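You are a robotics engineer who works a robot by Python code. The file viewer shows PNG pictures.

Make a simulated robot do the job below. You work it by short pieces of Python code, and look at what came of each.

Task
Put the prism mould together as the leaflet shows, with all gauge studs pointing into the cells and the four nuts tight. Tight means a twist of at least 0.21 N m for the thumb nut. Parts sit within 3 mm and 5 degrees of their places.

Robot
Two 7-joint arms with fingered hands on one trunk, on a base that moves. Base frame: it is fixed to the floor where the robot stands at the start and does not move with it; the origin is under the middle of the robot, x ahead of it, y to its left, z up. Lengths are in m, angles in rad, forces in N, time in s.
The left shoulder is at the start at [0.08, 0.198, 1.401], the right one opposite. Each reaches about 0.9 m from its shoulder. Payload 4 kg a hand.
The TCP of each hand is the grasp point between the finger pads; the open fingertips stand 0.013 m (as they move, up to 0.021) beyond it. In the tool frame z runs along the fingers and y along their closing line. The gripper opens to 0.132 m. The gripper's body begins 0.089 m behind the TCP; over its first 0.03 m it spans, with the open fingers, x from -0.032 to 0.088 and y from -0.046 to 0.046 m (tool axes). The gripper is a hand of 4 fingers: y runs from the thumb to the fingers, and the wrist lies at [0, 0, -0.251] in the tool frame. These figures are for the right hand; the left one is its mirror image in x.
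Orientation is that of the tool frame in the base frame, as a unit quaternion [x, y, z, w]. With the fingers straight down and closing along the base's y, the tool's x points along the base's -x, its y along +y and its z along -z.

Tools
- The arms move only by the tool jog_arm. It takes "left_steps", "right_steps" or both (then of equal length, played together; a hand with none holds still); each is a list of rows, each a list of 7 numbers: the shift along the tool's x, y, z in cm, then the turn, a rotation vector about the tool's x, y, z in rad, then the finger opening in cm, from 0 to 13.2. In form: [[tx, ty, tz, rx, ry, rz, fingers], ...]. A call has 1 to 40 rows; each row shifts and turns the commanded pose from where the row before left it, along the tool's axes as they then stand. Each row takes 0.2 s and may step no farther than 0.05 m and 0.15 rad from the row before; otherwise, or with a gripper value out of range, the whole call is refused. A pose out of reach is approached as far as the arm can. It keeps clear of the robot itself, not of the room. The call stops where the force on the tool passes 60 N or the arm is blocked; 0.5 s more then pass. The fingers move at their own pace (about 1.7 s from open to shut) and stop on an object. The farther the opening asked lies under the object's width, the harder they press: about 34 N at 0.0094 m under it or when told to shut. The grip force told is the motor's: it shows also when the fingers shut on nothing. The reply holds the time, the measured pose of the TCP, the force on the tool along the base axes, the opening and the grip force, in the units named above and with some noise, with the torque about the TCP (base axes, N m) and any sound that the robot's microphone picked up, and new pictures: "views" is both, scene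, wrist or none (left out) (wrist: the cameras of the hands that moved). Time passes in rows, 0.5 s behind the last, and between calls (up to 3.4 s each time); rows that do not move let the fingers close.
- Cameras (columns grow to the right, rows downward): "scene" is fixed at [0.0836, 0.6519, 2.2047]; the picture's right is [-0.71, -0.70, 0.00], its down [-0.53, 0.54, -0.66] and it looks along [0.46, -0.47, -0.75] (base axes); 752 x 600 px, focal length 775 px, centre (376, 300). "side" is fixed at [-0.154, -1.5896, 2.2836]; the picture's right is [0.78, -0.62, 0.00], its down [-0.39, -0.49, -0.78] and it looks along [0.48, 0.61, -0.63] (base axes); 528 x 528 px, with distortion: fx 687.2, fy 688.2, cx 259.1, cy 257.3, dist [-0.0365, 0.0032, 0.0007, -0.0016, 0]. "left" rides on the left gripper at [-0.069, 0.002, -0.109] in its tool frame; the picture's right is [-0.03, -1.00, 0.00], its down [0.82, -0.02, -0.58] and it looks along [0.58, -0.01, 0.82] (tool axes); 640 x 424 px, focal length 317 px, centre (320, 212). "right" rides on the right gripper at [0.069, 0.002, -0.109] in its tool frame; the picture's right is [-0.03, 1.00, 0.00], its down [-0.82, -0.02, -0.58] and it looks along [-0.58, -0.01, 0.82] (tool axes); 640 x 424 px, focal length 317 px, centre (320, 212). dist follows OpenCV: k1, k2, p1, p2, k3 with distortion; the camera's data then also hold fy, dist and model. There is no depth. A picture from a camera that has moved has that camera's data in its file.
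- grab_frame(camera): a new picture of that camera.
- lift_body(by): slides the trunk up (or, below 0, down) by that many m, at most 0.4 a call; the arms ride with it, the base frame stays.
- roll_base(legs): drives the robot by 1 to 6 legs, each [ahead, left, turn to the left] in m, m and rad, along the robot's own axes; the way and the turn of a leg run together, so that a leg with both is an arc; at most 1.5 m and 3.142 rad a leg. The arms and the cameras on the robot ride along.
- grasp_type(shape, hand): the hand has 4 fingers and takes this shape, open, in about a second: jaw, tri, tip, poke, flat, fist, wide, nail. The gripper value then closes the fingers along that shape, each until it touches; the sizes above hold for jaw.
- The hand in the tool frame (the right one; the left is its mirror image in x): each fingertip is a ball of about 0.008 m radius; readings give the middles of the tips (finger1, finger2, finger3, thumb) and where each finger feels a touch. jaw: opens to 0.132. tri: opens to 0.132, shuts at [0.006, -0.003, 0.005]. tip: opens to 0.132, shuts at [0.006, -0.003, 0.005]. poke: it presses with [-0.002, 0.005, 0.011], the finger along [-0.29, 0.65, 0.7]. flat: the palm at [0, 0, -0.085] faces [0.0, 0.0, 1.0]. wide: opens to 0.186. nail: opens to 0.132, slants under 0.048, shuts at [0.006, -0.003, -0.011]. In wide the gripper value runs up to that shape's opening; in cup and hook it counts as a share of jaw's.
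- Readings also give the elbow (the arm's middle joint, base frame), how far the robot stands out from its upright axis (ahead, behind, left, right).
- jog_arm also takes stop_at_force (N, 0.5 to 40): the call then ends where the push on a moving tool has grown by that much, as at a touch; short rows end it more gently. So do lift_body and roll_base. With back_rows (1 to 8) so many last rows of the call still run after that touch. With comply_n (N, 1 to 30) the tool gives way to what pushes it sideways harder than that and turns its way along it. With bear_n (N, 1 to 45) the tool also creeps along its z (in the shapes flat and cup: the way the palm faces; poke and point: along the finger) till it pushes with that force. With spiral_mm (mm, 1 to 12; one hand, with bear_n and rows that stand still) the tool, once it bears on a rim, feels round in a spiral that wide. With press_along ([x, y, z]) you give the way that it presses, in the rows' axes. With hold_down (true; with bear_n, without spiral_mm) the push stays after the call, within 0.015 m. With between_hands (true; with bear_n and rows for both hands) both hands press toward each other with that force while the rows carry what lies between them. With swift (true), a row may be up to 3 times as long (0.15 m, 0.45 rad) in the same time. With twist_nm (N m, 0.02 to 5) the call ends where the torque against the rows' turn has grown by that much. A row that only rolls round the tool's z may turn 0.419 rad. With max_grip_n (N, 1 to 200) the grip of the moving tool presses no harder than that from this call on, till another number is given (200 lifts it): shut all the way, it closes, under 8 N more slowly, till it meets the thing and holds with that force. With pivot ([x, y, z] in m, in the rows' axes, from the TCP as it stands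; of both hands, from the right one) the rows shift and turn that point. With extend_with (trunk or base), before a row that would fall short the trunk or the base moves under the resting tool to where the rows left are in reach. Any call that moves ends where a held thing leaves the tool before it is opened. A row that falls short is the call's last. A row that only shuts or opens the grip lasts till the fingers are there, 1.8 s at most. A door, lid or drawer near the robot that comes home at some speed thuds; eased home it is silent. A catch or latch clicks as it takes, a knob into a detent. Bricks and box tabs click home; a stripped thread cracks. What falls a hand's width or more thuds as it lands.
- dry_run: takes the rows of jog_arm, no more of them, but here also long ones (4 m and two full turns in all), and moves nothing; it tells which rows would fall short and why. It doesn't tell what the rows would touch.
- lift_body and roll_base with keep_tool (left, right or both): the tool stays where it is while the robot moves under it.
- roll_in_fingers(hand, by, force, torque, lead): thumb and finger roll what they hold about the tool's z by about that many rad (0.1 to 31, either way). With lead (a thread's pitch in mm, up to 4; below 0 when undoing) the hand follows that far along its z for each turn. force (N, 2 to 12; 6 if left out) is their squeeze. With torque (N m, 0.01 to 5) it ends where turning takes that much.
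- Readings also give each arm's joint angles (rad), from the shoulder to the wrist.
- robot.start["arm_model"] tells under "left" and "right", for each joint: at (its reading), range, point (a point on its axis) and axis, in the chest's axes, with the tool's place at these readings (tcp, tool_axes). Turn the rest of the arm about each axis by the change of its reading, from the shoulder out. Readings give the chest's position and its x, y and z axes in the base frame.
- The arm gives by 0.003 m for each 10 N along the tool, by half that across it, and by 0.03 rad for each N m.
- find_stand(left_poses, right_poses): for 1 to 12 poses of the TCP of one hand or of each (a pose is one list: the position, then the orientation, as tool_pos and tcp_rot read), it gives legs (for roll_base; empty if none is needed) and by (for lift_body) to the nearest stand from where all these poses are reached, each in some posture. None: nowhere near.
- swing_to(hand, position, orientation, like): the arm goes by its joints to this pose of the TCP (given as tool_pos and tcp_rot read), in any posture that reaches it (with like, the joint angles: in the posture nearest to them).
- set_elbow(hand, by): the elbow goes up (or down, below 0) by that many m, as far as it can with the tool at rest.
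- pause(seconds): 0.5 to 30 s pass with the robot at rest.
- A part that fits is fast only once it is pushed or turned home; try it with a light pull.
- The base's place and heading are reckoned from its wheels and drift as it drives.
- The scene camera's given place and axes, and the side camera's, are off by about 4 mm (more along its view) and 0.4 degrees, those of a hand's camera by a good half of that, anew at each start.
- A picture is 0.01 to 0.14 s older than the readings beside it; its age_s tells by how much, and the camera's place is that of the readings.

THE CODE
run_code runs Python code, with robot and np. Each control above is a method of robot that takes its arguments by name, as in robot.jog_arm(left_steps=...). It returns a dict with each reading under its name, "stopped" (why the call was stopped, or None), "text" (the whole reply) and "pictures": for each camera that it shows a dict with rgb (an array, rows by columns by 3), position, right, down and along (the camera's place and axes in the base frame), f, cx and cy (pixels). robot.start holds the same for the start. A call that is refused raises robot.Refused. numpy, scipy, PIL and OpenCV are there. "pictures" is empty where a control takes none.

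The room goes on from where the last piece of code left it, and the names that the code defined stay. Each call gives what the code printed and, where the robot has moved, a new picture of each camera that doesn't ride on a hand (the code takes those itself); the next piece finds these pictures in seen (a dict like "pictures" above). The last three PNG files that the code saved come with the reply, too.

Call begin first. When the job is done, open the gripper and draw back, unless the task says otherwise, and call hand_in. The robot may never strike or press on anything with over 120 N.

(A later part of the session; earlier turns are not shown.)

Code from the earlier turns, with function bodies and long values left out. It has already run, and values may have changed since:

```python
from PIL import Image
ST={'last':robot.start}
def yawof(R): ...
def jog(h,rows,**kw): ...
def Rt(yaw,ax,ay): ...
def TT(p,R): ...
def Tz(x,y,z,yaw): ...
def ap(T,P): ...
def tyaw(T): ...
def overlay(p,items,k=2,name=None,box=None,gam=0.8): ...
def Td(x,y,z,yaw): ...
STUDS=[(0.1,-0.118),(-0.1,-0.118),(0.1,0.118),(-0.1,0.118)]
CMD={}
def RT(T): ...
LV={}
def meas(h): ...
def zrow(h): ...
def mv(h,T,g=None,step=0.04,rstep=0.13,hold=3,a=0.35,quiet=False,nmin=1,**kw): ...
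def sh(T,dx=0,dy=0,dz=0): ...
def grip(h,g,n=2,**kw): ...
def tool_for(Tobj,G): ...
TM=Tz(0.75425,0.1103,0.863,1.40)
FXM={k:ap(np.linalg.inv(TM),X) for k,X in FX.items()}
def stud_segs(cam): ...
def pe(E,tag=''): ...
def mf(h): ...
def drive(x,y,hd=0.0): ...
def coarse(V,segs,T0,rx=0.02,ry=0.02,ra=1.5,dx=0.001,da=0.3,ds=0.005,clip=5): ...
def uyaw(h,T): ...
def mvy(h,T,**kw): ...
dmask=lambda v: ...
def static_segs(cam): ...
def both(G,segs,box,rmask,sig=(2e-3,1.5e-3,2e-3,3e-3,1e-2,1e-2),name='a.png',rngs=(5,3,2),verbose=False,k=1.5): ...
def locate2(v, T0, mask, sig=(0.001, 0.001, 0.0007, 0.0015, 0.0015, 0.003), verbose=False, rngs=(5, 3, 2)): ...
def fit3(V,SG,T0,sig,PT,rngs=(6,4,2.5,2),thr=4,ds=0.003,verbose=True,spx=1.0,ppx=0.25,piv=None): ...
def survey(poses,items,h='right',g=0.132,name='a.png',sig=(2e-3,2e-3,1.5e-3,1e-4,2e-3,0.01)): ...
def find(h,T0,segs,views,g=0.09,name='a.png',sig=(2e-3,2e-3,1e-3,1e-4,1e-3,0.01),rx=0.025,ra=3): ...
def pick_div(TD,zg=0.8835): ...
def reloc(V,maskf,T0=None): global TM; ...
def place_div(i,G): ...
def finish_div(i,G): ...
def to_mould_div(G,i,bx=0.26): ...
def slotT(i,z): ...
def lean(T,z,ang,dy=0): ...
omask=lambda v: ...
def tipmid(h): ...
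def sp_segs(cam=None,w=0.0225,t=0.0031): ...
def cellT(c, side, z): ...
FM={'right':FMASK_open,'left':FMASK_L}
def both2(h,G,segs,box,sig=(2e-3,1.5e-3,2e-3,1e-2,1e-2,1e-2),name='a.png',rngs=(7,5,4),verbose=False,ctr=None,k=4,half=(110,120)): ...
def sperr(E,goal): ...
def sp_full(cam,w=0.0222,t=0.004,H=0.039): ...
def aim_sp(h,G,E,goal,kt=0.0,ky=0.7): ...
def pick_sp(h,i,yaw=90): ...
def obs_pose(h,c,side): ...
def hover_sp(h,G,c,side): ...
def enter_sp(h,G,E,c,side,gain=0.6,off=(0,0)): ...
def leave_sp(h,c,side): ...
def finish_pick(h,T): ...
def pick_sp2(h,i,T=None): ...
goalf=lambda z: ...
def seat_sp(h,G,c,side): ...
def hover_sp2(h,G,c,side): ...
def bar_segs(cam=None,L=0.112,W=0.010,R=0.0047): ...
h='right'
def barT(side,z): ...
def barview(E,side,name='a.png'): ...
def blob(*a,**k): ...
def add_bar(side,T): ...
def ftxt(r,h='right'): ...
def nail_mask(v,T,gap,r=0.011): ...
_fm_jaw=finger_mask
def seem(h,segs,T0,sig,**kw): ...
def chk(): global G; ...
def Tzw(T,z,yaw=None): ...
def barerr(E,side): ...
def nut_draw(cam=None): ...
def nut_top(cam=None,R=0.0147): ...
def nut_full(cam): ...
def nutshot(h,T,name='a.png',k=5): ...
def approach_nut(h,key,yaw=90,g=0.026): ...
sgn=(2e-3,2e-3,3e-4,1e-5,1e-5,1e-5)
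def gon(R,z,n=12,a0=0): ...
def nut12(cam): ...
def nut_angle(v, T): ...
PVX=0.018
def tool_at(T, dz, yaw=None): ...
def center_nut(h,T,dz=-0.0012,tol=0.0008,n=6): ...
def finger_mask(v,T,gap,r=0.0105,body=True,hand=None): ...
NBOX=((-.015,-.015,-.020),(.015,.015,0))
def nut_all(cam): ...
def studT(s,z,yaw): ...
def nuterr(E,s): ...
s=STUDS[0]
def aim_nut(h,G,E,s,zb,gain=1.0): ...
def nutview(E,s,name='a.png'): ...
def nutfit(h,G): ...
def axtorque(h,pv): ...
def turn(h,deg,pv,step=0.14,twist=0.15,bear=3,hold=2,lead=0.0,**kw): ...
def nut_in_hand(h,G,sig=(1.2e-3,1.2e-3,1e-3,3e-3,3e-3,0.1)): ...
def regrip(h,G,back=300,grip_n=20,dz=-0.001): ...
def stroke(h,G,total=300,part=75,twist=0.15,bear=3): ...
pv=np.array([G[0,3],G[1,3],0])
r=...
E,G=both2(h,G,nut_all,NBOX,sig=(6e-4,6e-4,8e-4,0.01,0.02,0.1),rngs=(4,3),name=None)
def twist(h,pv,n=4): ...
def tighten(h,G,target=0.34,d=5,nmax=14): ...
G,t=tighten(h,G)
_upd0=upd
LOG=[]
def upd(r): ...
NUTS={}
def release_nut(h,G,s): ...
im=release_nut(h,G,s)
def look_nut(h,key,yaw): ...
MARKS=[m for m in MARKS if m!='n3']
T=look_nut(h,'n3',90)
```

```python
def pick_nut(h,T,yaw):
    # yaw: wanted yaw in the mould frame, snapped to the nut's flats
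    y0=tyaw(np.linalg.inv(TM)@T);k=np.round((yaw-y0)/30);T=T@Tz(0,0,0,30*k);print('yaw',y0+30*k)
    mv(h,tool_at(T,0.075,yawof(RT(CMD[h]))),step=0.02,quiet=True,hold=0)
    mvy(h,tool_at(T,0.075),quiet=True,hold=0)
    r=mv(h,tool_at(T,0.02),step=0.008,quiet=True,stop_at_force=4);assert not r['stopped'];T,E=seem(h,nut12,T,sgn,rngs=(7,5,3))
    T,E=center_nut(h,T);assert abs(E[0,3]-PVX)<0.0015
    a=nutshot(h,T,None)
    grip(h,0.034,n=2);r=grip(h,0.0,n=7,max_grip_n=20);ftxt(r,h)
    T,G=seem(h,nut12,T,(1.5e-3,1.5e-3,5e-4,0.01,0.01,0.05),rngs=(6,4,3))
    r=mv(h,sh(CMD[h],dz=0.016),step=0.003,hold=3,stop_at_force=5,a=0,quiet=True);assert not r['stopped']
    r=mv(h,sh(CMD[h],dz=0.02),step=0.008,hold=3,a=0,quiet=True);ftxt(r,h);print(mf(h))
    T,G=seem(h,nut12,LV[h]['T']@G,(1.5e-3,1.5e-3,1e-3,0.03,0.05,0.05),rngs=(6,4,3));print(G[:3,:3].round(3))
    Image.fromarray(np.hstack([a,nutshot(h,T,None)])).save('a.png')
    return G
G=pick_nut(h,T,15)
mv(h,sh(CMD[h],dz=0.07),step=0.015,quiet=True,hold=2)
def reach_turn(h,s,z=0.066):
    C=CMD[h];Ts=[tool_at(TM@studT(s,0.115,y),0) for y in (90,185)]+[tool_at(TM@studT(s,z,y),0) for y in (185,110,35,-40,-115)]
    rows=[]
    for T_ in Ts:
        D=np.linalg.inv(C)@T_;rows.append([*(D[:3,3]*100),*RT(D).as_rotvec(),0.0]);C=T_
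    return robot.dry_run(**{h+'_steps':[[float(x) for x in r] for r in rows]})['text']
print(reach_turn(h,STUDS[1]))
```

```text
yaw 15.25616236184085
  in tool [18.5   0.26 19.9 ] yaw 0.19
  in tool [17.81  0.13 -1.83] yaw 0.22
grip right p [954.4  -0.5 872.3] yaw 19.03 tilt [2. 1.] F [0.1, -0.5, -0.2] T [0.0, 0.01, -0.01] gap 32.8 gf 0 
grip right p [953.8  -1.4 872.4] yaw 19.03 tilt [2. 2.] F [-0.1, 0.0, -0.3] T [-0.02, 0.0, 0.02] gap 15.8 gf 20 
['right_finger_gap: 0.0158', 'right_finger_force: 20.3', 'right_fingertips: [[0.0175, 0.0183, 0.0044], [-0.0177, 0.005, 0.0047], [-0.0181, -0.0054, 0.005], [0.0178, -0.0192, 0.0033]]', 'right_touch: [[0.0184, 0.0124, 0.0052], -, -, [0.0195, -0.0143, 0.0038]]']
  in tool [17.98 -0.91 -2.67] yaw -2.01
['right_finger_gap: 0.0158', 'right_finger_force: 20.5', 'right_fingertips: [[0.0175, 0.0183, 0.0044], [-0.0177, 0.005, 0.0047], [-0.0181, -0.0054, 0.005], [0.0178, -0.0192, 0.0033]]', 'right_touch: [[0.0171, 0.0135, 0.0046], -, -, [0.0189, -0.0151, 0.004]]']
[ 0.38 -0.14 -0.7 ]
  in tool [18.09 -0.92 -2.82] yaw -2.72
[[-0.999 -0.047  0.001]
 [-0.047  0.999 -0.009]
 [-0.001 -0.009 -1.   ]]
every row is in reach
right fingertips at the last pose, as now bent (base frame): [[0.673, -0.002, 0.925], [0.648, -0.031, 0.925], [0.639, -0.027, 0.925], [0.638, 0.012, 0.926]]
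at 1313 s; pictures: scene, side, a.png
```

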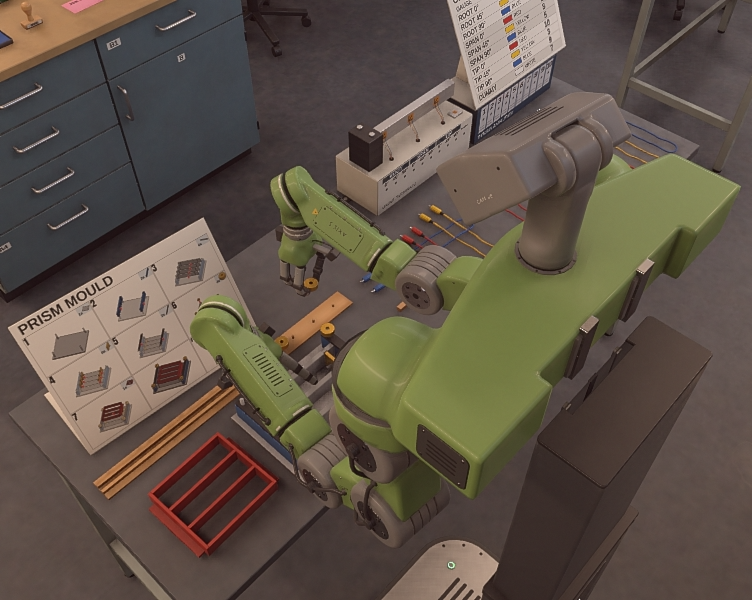

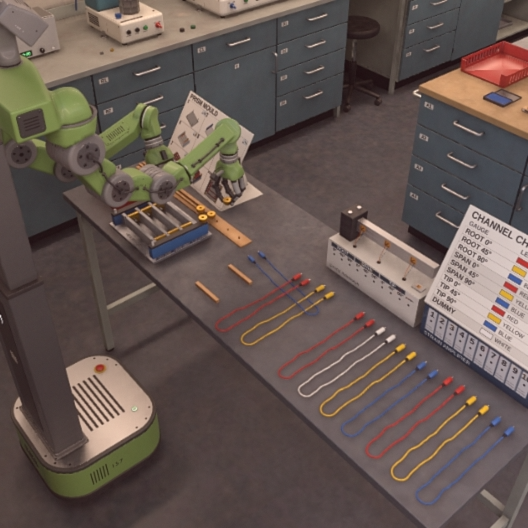

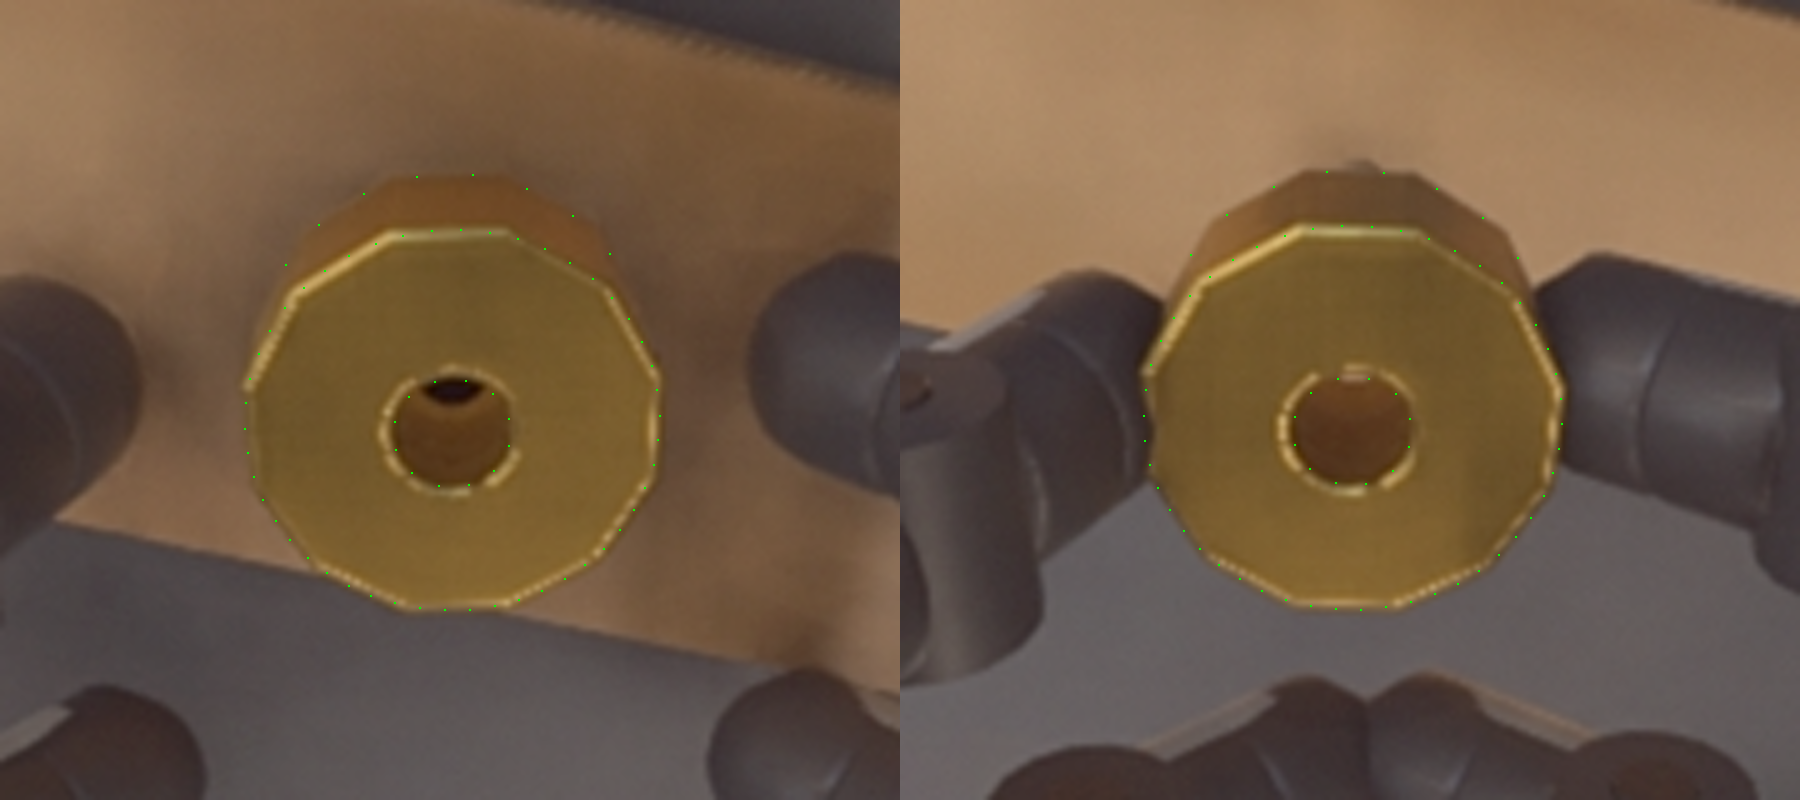

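```python
mv('left',TM@TT([0.05,0.10,0.13],Rt(90,-15,0)),quiet=True,hold=0)
mv(h,tool_at(TM@studT((0.08,-0.17),0.125,100),0),step=0.025,rstep=0.1,quiet=True)
drive(0.275,0.088,0.062)
def relocL():
    global TM
    v=LV['left'];Tm=locate2(v,TM,FM['left'],sig=(4e-3,4e-3,1e-3,1e-3,1e-3,1e-2),verbose=True,rngs=(9,6,4,3));D=np.linalg.inv(TM)@Tm;pe(D,'dTM');return D
D=relocL()
def hover_nut(h,G,s,YW,obs):
    mvy(h,tool_for(TM@studT(s,0.118,YW),G),step=0.02,rstep=0.1,quiet=True)
    r=mv(h,tool_for(TM@studT(s,0.094,YW),G),step=0.006,stop_at_force=3,quiet=True);assert not r['stopped']
    mv('left',obs,hold=4,quiet=True)
    E,G=both2(h,G,nut_all,NBOX,sig=(1e-3,1e-3,1e-3,0.02,0.03,0.05),name=None,verbose=True);b=nuterr(E,s);assert np.abs(b[:2]).max()<0.006
    for zb,gn in((0.068,1),(0.0655,0.8),(0.064,0.7)):
        r=mv(h,aim_nut(h,G,E,s,zb,gn),step=0.003,a=0,stop_at_force=3,hold=3,quiet=True);assert not r['stopped']
        E,G=nutfit(h,G);nuterr(E,s)
    wh,wo=LV['both']
    Image.fromarray(np.hstack([overlay(w,[(TM,static_segs),(TM@E,nut_all),(TM,stud_segs)],k=1.4) for w in(wh,wo)])).save('b.png')
    nutview(E,s);return E,G
s=STUDS[1]
E,G=hover_nut(h,G,s,185,TM@TT([-0.075,0.035,0.115],Rt(90,-25,0)))
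```

```text
drive [0.2768 0.0864 0.062 ] None []
 right p [780.9 -15.2 989.6] yaw 104.29 tilt [-4. -1.] F [-1.1, -0.8, 0.1] T [-0.02, -0.01, -0.03] gap 15.8 gf 20 
 left p [736.3 234.2 994.9] yaw 94.32 tilt [  19. -259.] F [0.7, 0.4, 0.0] T [0.0, -0.02, -0.01] gap 130.7 gf 0 
  fit: n 726 pts 0 inl 531 med 0.27 dx mm [ 0.25 -0.29 -0.8 ] deg [ 0.01 -0.06 -0.13] sd [0.21 0.11 0.18 0.04 0.04 0.03]
dTM [ 0.01 -0.26 -0.84] [ 0.01 -0.06 -0.13]
  fit: n 138 pts 0 inl 99 med 0.39 dx mm [-0.65  1.74 -0.06] deg [-0.09 -0.05 -0.17] sd [0.28 0.34 0.49 0.1  0.1  0.09]
  fit: n 392 pts 1 inl 286 med 0.26 dx mm [ 1.26 -0.88 -1.28] deg [ 0.08 -0.02 -0.14] sd [0.23 0.43 0.26 0.08 0.05 0.05]
  fit: n 66 pts 0 inl 45 med 0.40 dx mm [-0.26  0.42  0.25] deg [-0.67  0.27 -1.04] sd [0.15 0.08 0.33 0.81 0.67 1.42]
  nut bottom [-0.3  -2.22 73.35] tilt deg [-0.29 -0.7 ]
  nut bottom [-0.17  0.17 69.14] tilt deg [-0.27 -0.67]
  nut bottom [ 0.19 -0.31 65.4 ] tilt deg [-0.42 -0.8 ]
  nut bottom [-0.1  -0.24 64.42] tilt deg [-0.42 -0.84]
at 1333 s; pictures: scene, side, b.png, a.png
```

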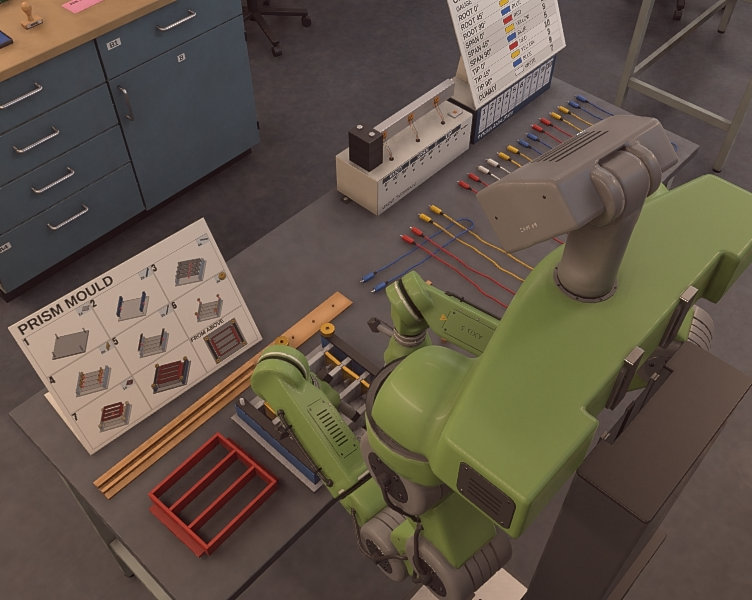

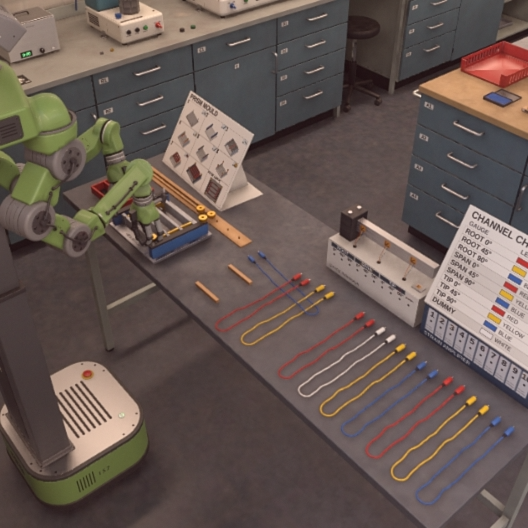

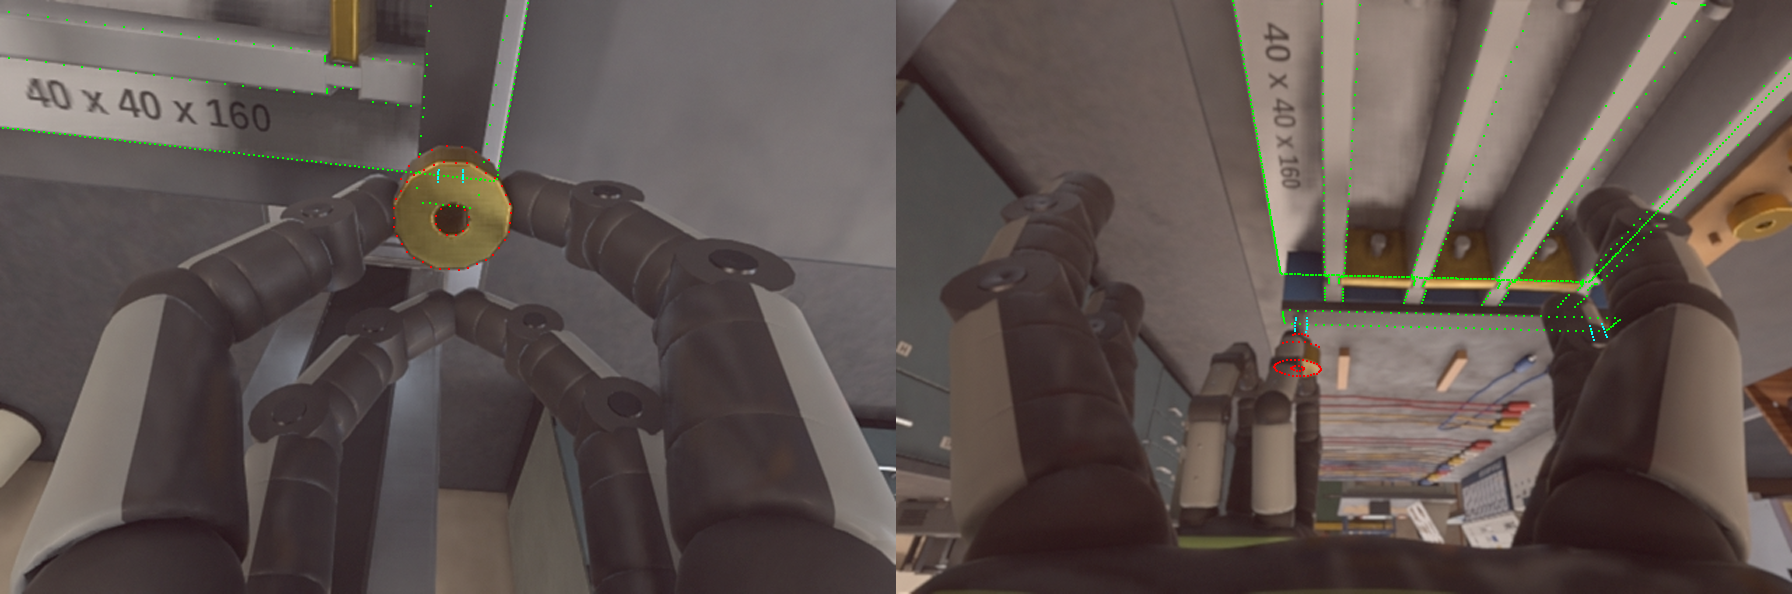

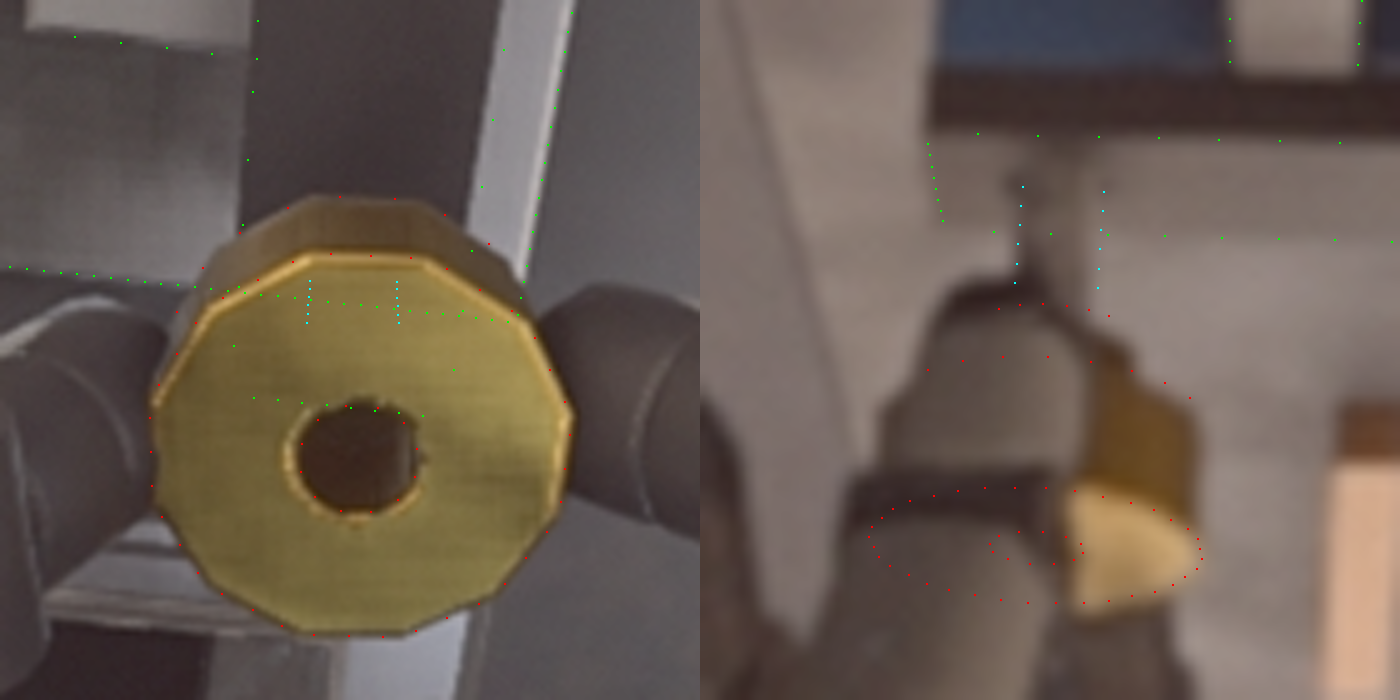

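```python
def start_nut(h,G,s):
    r=mv(h,sh(CMD[h],dz=-0.012),step=0.001,a=0,stop_at_force=3);print(mf(h))
    E,G=nutfit(h,G);b=nuterr(E,s)
    if b[2]>0.057: nutview(E,s);return E,G,False
    r=jog(h,[zrow(h)]*7,bear_n=3);CMD[h]=meas(h);print(mf(h))
    E,G=nutfit(h,G);nuterr(E,s)
    st=stroke(h,G,total=300,part=75)
    E,G=both2(h,G,nut_all,NBOX,sig=(6e-4,6e-4,8e-4,0.01,0.02,0.1),rngs=(4,3),name=None);nuterr(E,s);pe(G,'G')
    nutview(E,s);return E,G,True
E,G,ok=start_nut(h,G,s);print(ok)
```

```text
>> stopped in row 13 (right hand): the force on the tool changed by as much as was asked; the commanded pose now lies on the row's line, as far along as the tool got
 right p [638.6   3.3 932. ] yaw -168.20 tilt [2. 7.] F [-1.4, -1.3, -0.7] T [-0.03, 0.05, 0.01] gap 15.7 gf 20 stopped in row 13 (right hand): the force on the tool changed by as much as was asked; the commanded pose now lies on the row's line, as far along as the tool got
[-1.4 -1.3 -0.7]
  nut bottom [-0.45  0.01 52.79] tilt deg [-0.02 -0.82]
[-2.4  -1.85  1.92]
  nut bottom [-0.51  0.03 52.43] tilt deg [ 0.1  -0.77]
turn: yaw 117.1 (-74.6) axis [-100.8 -116.9   68.2] F [-1.3 -1.2  1.6] Tz 0.00 axis 0.03 | None ["right joints allow a turn about the tool's z of: [4.189, -2.269]"]
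turn: yaw 41.9 (-75.2) axis [-100.2 -115.6   67.9] F [-1.8 -2.2  2.4] Tz 0.05 axis 0.04 | None ["right joints allow a turn about the tool's z of: [2.967, -3.491]"]
turn: yaw -33.5 (-75.4) axis [-100.1 -115.4   67.7] F [-2.8 -1.   1.9] Tz 0.06 axis -0.00 | None ["right joints allow a turn about the tool's z of: [1.745, -4.712]"]
turn: yaw -108.1 (-74.7) axis [ -99.9 -117.1   66.5] F [-1.7 -1.6  2.2] Tz 0.02 axis 0.01 | None ["right joints allow a turn about the tool's z of: [0.524, -6.109]"]
  nut bottom [-0.56  3.82 50.94] tilt deg [ 0.24 -1.02]
G [18.31 -0.97 -4.05] [   7.11 -179.69   -0.77]
True
at 1349 s; pictures: scene, side, a.png
```

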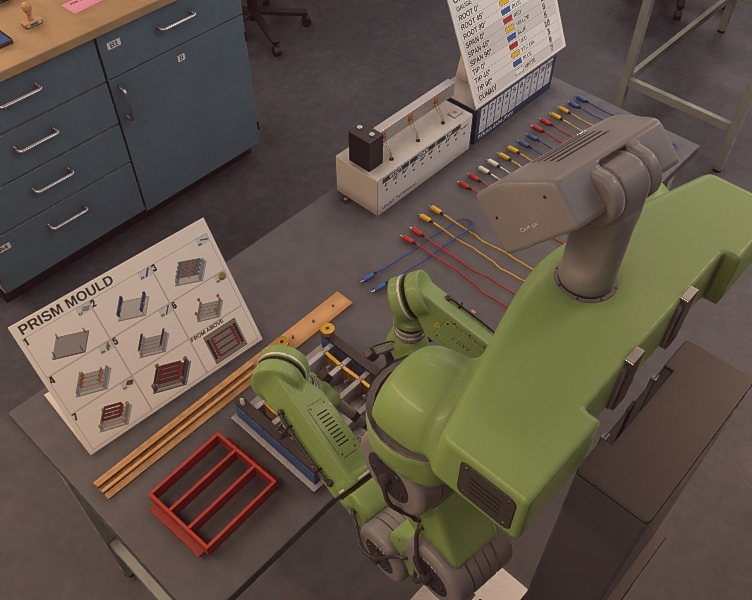

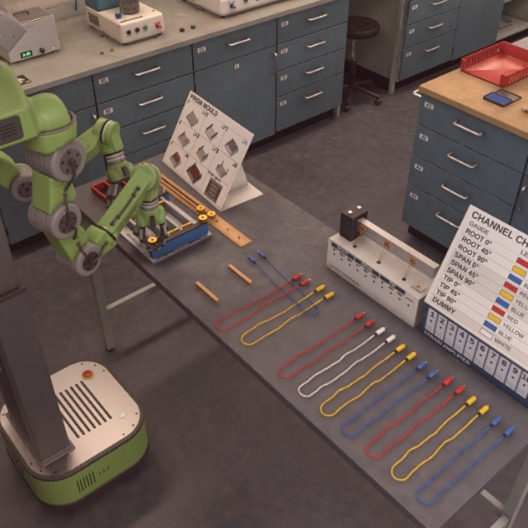

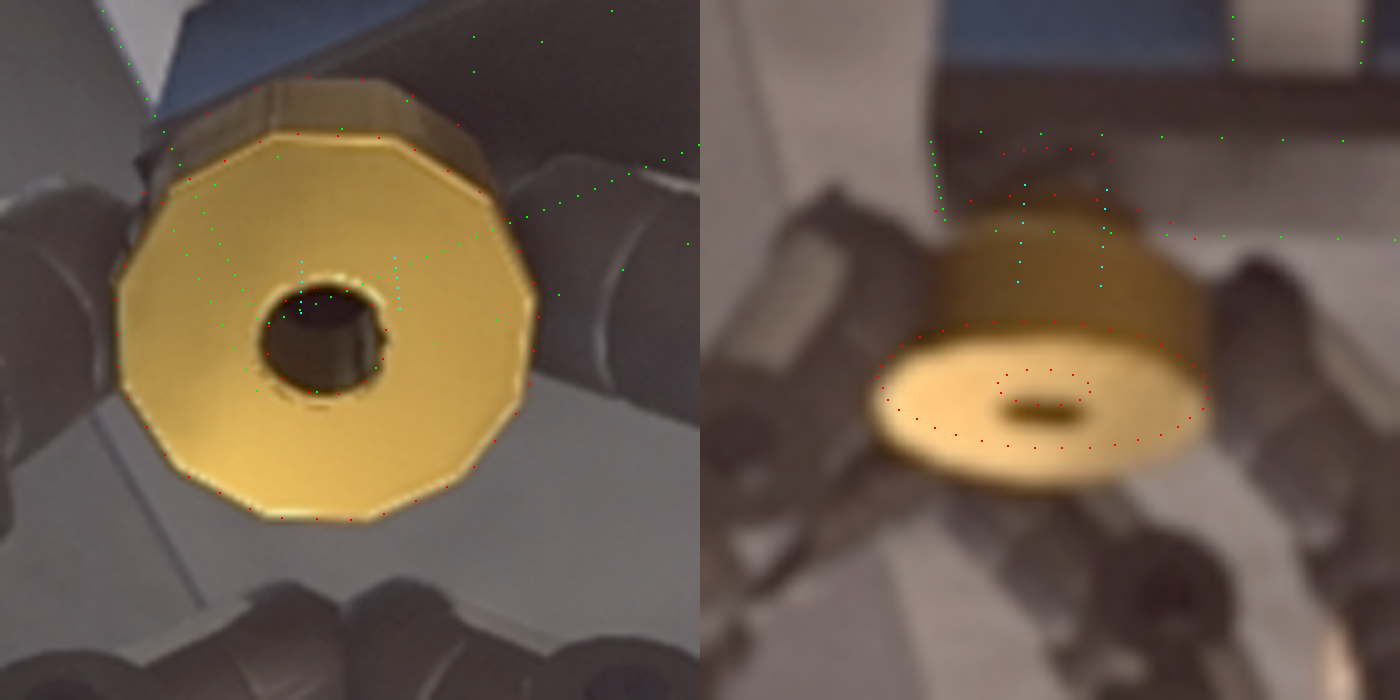

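```python
import io,contextlib
def run_down(h,G,nmax=5,first_back=300):
    for i in range(nmax):
        back=int((194-uyaw(h,CMD[h]))//30*30)
        buf=io.StringIO()
        try:
            with contextlib.redirect_stdout(buf): G=regrip(h,G,back=back,grip_n=34,dz=0.0)
        except Exception: print(buf.getvalue());raise
        print([l for l in buf.getvalue().split('\n') if 'nut top' in l or '!!' in l or '>>' in l]);pv=np.array([G[0,3],G[1,3],0])
        while uyaw(h,CMD[h])>-85:
            d=min(60,uyaw(h,CMD[h])+108)
            r=turn(h,d,pv,step=0.12,hold=3,twist=0.13,bear=None,lead=0.00125)
            if 'out of reach' in r['text']: return G,False
            if r['stopped'] or axtorque(h,pv)[0]>0.13:
                t,ts=twist(h,pv,2);print('twist',t)
                if t>0.11 or r['stopped']: return G,True
    return G,False
G,seated=run_down(h,G);print(seated)
meas(h);T,G=nut_in_hand(h,G);nutshot(h,T)
```

```text
['  nut top z_M 70.8 F [ 0.02 -0.28  0.07]']
turn: yaw 127.9 (-60.2) axis [ -99.1 -119.    69. ] F [ 2.2 -6.2 -1. ] Tz -0.02 axis 0.02 | None ["right joints allow a turn about the tool's z of: [4.538, -2.094]"]
turn: yaw 68.1 (-59.8) axis [-101.9 -118.9   68.3] F [-4.4 -9.7  0.1] Tz 0.03 axis 0.05 | None ["right joints allow a turn about the tool's z of: [3.491, -3.142]"]
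turn: yaw 7.9 (-60.2) axis [-103.6 -116.1   69.4] F [-8.8 -3.6 -2. ] Tz 0.07 axis 0.04 | None ["right joints allow a turn about the tool's z of: [2.443, -4.014]"]
turn: yaw -52.1 (-60.0) axis [-102.2 -113.3   69. ] F [-7.8  5.6  0.3] Tz 0.03 axis 0.00 | None ["right joints allow a turn about the tool's z of: [1.396, -5.061]"]
turn: yaw -107.8 (-55.7) axis [ -99.  -112.8   69. ] F [ 4.2  7.  -3.9] Tz 0.04 axis 0.07 | None ["right joints allow a turn about the tool's z of: [0.524, -6.109]"]
['  nut top z_M 69.8 F [ 0.13 -0.17 -0.09]']
turn: yaw 131.9 (-59.7) axis [-100.2 -117.    68.7] F [ 1.8 -0.6 -0. ] Tz 0.04 axis 0.01 | None ["right joints allow a turn about the tool's z of: [4.538, -1.92]"]
turn: yaw 71.7 (-60.2) axis [ -99.6 -116.9   67.6] F [-0.7  0.  -0.4] Tz 0.01 axis 0.02 | None ["right joints allow a turn about the tool's z of: [3.491, -2.967]"]
turn: yaw 11.8 (-60.0) axis [-101.  -117.3   68.6] F [-3.1 -2.4 -3.9] Tz 0.07 axis 0.05 | None ["right joints allow a turn about the tool's z of: [2.443, -4.014]"]
turn: yaw -48.6 (-60.4) axis [-100.9 -117.5   68.7] F [-3.1  2.6 -5.8] Tz 0.03 axis 0.02 | None ["right joints allow a turn about the tool's z of: [1.396, -5.061]"]
turn: yaw -107.8 (-59.1) axis [-100.5 -117.1   68.5] F [-3.7  4.  -6.5] Tz 0.16 axis 0.06 | None ["right joints allow a turn about the tool's z of: [0.349, -6.109]"]
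['  nut top z_M 69.1 F [ 0.04 -0.06  0.25]']
turn: yaw 138.3 (-59.7) axis [-100.5 -115.8   68.1] F [ 0.3 -0.4 -0.3] Tz 0.07 axis 0.03 | None ["right joints allow a turn about the tool's z of: [4.538, -1.92]"]
turn: yaw 77.9 (-60.3) axis [-100.1 -117.5   68.6] F [-2.1 -2.6 -2.6] Tz 0.00 axis 0.02 | None ["right joints allow a turn about the tool's z of: [3.491, -2.967]"]
turn: yaw 17.5 (-60.4) axis [ -99.8 -117.4   67.7] F [-4.9 -2.3 -2.9] Tz 0.05 axis 0.04 | None ["right joints allow a turn about the tool's z of: [2.443, -3.84]"]
turn: yaw -42.1 (-59.6) axis [-100.1 -116.6   68.8] F [-5.1 -1.2 -3.1] Tz 0.12 axis 0.05 | None ["right joints allow a turn about the tool's z of: [1.571, -4.887]"]
turn: yaw -101.9 (-59.8) axis [-101.2 -116.6   67.7] F [-4.1  0.3 -1.4] Tz 0.11 axis 0.05 | None ["right joints allow a turn about the tool's z of: [0.524, -5.934]"]
['  nut top z_M 68.7 F [0.11 0.33 0.12]']
turn: yaw 104.7 (-60.2) axis [ -99.6 -116.1   68.1] F [-1.8 -1.7  0.2] Tz 0.01 axis 0.04 | None ["right joints allow a turn about the tool's z of: [4.014, -2.443]"]
turn: yaw 44.9 (-59.9) axis [-100.2 -117.    67.7] F [-1.4 -2.3  0. ] Tz 0.11 axis 0.09 | None ["right joints allow a turn about the tool's z of: [2.967, -3.491]"]
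turn: yaw -15.3 (-60.2) axis [-100.4 -116.7   68.1] F [-2.  -0.1  0.1] Tz 0.05 axis 0.03 | None ["right joints allow a turn about the tool's z of: [1.92, -4.363]"]
turn: yaw -75.3 (-60.1) axis [-100.8 -116.2   67.7] F [-2.4  1.5 -0.1] Tz 0.08 axis 0.05 | None ["right joints allow a turn about the tool's z of: [0.873, -5.411]"]
turn: yaw -108.1 (-32.8) axis [-100.2 -116.9   68.5] F [-2.4  1.7 -0.2] Tz 0.08 axis 0.02 | None ["right joints allow a turn about the tool's z of: [0.349, -6.109]"]
['  nut top z_M 67.1 F [-0.04 -0.05  0.07]']
turn: yaw 136.6 (-55.3) axis [ -97.3 -119.2   66.6] F [ 4.  -3.3 -0.2] Tz 0.05 axis 0.05 | stopped in row 9 (right hand): the torque grew by the amount asked; the commanded pose is now the measured one ["right joints allow a turn about the tool's z of: [4.538, -1.92]"]
twist 0.07668421716007867
True
  in tool [17.58 -0.71 -0.28] yaw 0.21
at 1486 s; pictures: scene, side, a.png
```

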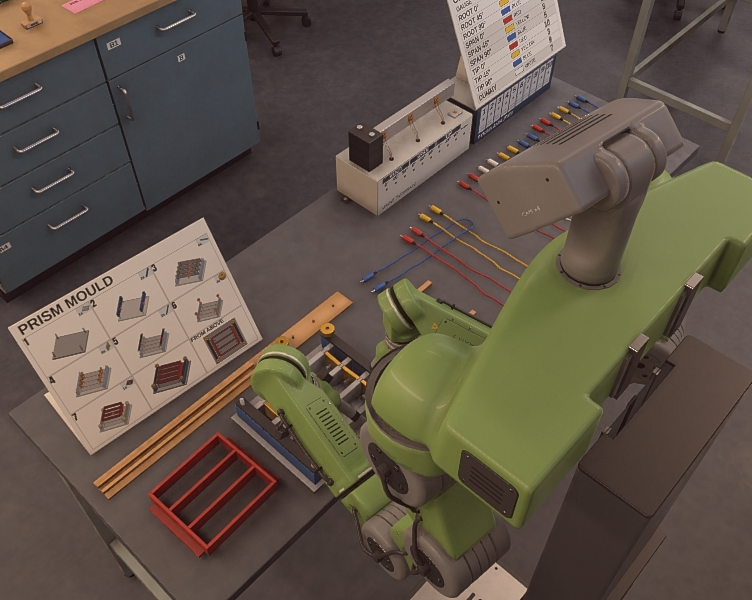

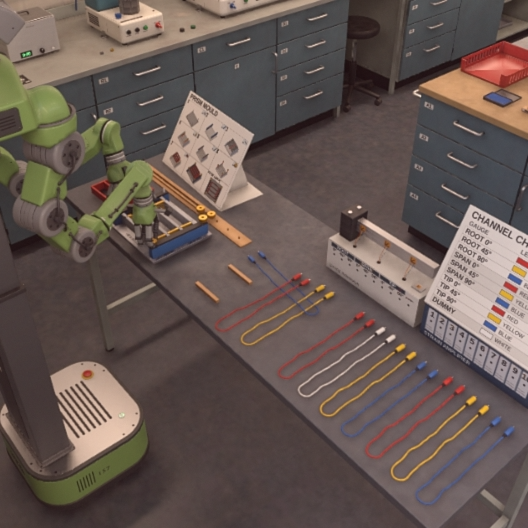

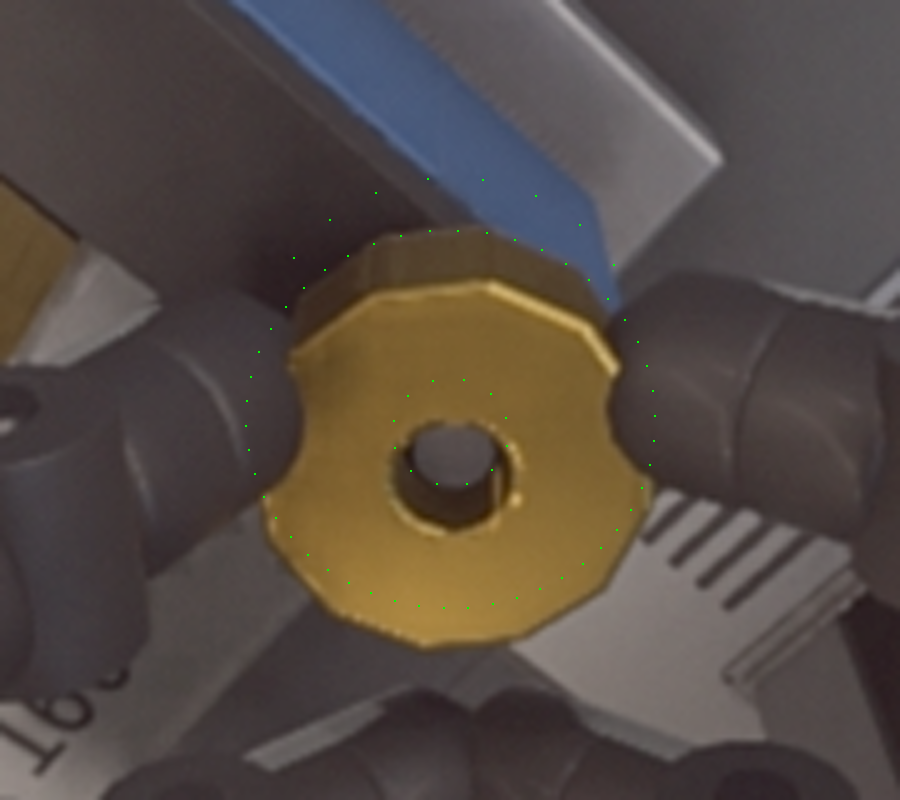

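```python
grip(h,0.044,n=4)
mv(h,sh(CMD[h],dz=0.012),step=0.004,a=0)
print(ST['last']['text'][ST['last']['text'].find('right_joint'):][:500])
def find_nut(h,s,z,zs=6e-4):
    T=TM@studT(s,z,yawof(RT(LV[h]['T']))-tyaw(TM))
    v=dict(LV[h],mask=_fm_jaw(LV[h],LV[h]['T'],0.044,body=False))
    with contextlib.redirect_stdout(io.StringIO()): T=coarse([v],nut_top,T,rx=0.005,ry=0.005,ra=0,dx=0.0005,ds=0.002,clip=12)
    T,E=seem(h,nut_full,T,(1e-3,1e-3,zs,1e-5,1e-5,1e-5),rngs=(4,3));a=nut_angle(LV[h],T);T=T@Tz(0,0,0,a)
    T,E=seem(h,nut12,T,(1e-3,1e-3,zs,1e-5,1e-5,0.03),rngs=(3,3));pe(np.linalg.inv(TM)@T,'  nut');return T
T=find_nut(h,s,0.067,1e-3);nutshot(h,T)
```

```text
grip right p [645.3  17.2 930.7] yaw 136.44 tilt [7. 2.] F [0.1, 0.4, 0.5] T [0.05, -0.02, 0.03] gap 44.5 gf 0 
 right p [646.6  19.  940.3] yaw 136.47 tilt [5. 2.] F [0.2, -0.6, 0.4] T [-0.03, -0.02, -0.01] gap 44.5 gf 0 
right_joint angles: [-0.365, -0.559, 0.892, 1.546, 2.238, 2.391, -1.285]
right_elbow: [0.3712, -0.1091, 1.1333]
right joints allow a turn about the tool's z of: [4.538, -1.92]
trunk travel left (down, up): [-0.833, 0.007]
robot x, y, heading: [0.2773, 0.0863, 0.062]
stands out: [0.483, 0.275, 0.275, 0.3]
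chest position: [0.2787, 0.0846, 1.423]
chest axes: [[0.9979, 0.0646, -0.0012], [-0.0646, 0.9979, 0.0], [0.0012, 0.0001, 1.0]]
  in tool [15.66  1.98  9.71] yaw -0.00
  flats at 5.3 deg, amp 0.20 mm, R 14.56, n 143
  in tool [15.35  1.98 10.44] yaw 5.19
  nut [-100.26 -116.78   66.25] [  0.    -0.   137.64]
at 1490 s; pictures: scene, side, a.png
```

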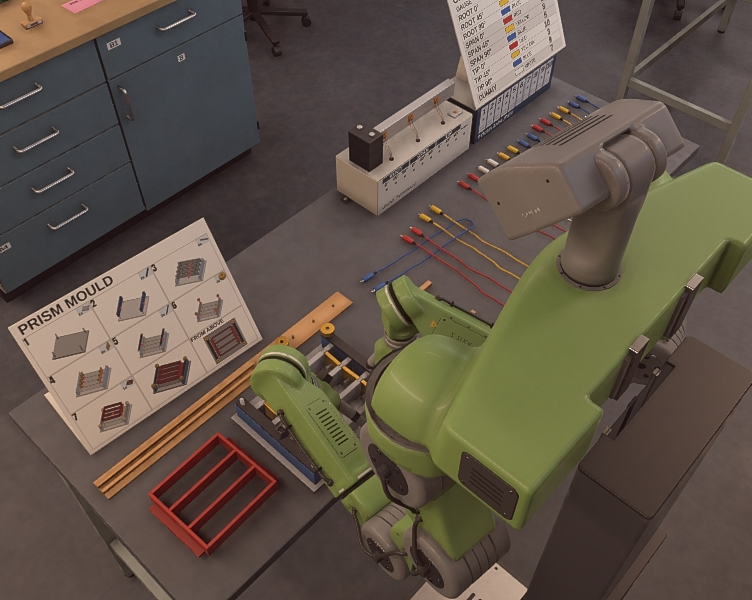

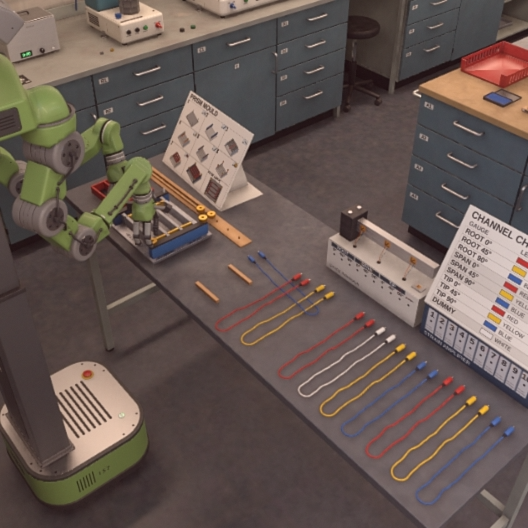

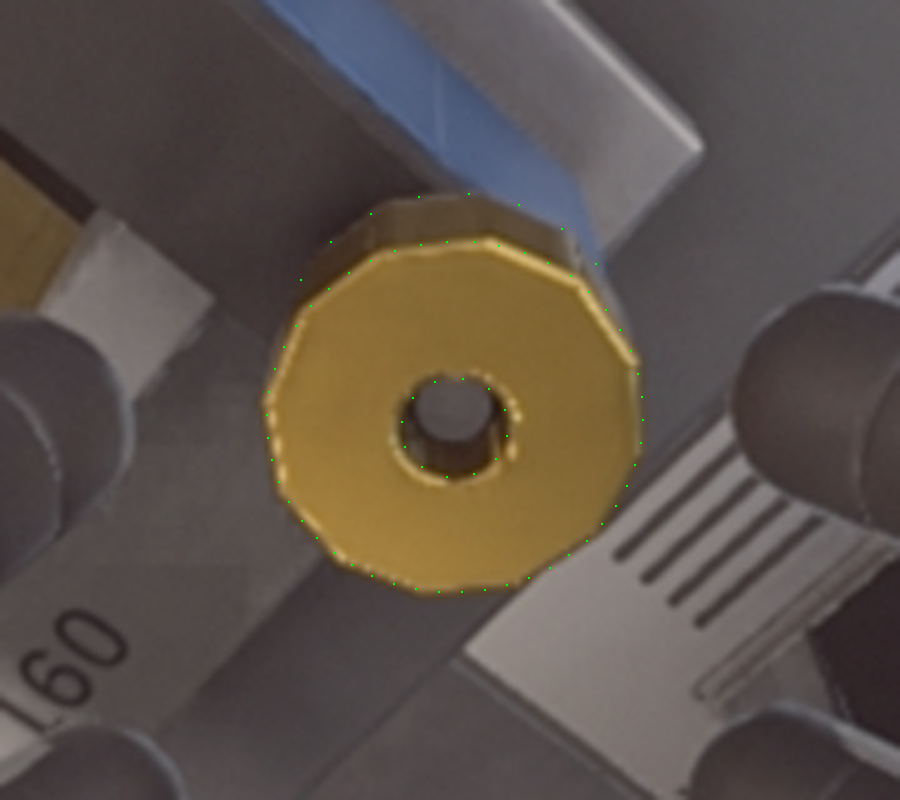

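```python
def grab_on_stud(h,s,z,yaw_to=None,dz=-0.0015,grip_n=34):
    # hand open and a little above or round the nut
    if yaw_to is not None:
        d=yaw_to-uyaw(h,meas(h))
        if abs(d)>1: turn(h,-d,[PVX,0,0],step=0.147,twist=None,bear=None)
    T=find_nut(h,s,z);dy=(tyaw(T)-yawof(RT(LV[h]['T']))+15)%30-15
    if abs(dy)>2.5: turn(h,-dy,[PVX,0,0],twist=None,bear=None);T=find_nut(h,s,T[2,3]-TM[2,3])
    for it in range(6):
        M=LV[h]['T'];d=T[:3,3]-ap(M,[PVX,0,0]);d[2]+=dz
        r=mv(h,sh(CMD[h],*(d*(1 if it==0 else 0.8))),step=0.004,a=0,stop_at_force=4,quiet=True);assert not r['stopped']
        T=find_nut(h,s,T[2,3]-TM[2,3],4e-4);E=np.linalg.inv(LV[h]['T'])@T
        if abs(E[0,3]-PVX)<0.0008 and abs(E[1,3])<0.001 and abs(E[2,3]-dz)<0.001: break
    a=nutshot(h,T,None,k=4)
    grip(h,0.034,n=1);r=grip(h,0.0,n=6,max_grip_n=grip_n);ftxt(r,h)
    T,G=seem(h,nut12,T,(5e-4,5e-4,4e-4,1e-4,1e-4,0.03),rngs=(3,3));print('  nut top z_M %.1f'%((T[2,3]-TM[2,3])*1000),'G',(G[:3,3]*1000).round(1),'F',mf(h))
    Image.fromarray(np.hstack([a,nutshot(h,T,None,k=4)])).save('b.png')
    return G,T[2,3]-TM[2,3]
def quietly(f,*a,keep=('nut top','!!','>>'),**k):
    buf=io.StringIO()
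    try:
        with contextlib.redirect_stdout(buf): out=f(*a,**k)
    except Exception: print(buf.getvalue());raise
    print([l for l in buf.getvalue().split('\n') if any(w in l for w in keep)]);return out
def turn_on(h,G,part=40,bear=None):
    pv=np.array([G[0,3],G[1,3],0])
    while uyaw(h,CMD[h])>-95:
        d=min(part,uyaw(h,CMD[h])+110)
        r=turn(h,d,pv,step=0.11,hold=3,twist=0.15,bear=bear,lead=0.00125 if bear is None else 0)
        if 'out of reach' in r['text']: return False
        if r['stopped'] or axtorque(h,pv)[0]>0.13:
            t,ts=twist(h,pv,2);print('twist',t)
            if t>0.11 or r['stopped']: return True
    return False
G,zt=quietly(grab_on_stud,h,s,0.0665,yaw_to=170)
print(turn_on(h,G))
meas(h);T,G=nut_in_hand(h,G);nutshot(h,T)
```

```text
['  nut top z_M 67.3 G [18.5 -1.  -2.4] F [-0.13 -0.34  0.  ]']
turn: yaw 152.6 (-17.0) axis [-100.8 -116.5   65.1] F [-0.8 -1.9  0.4] Tz 0.10 axis 0.14 | stopped in row 4 (right hand): the torque grew by the amount asked; the commanded pose is now the measured one ["right joints allow a turn about the tool's z of: [4.712, -1.571]"]
twist 0.15524597509696011
True
  in tool [18.3  -0.77 -2.73] yaw 6.26
at 1500 s; pictures: scene, side, b.png, a.png
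```

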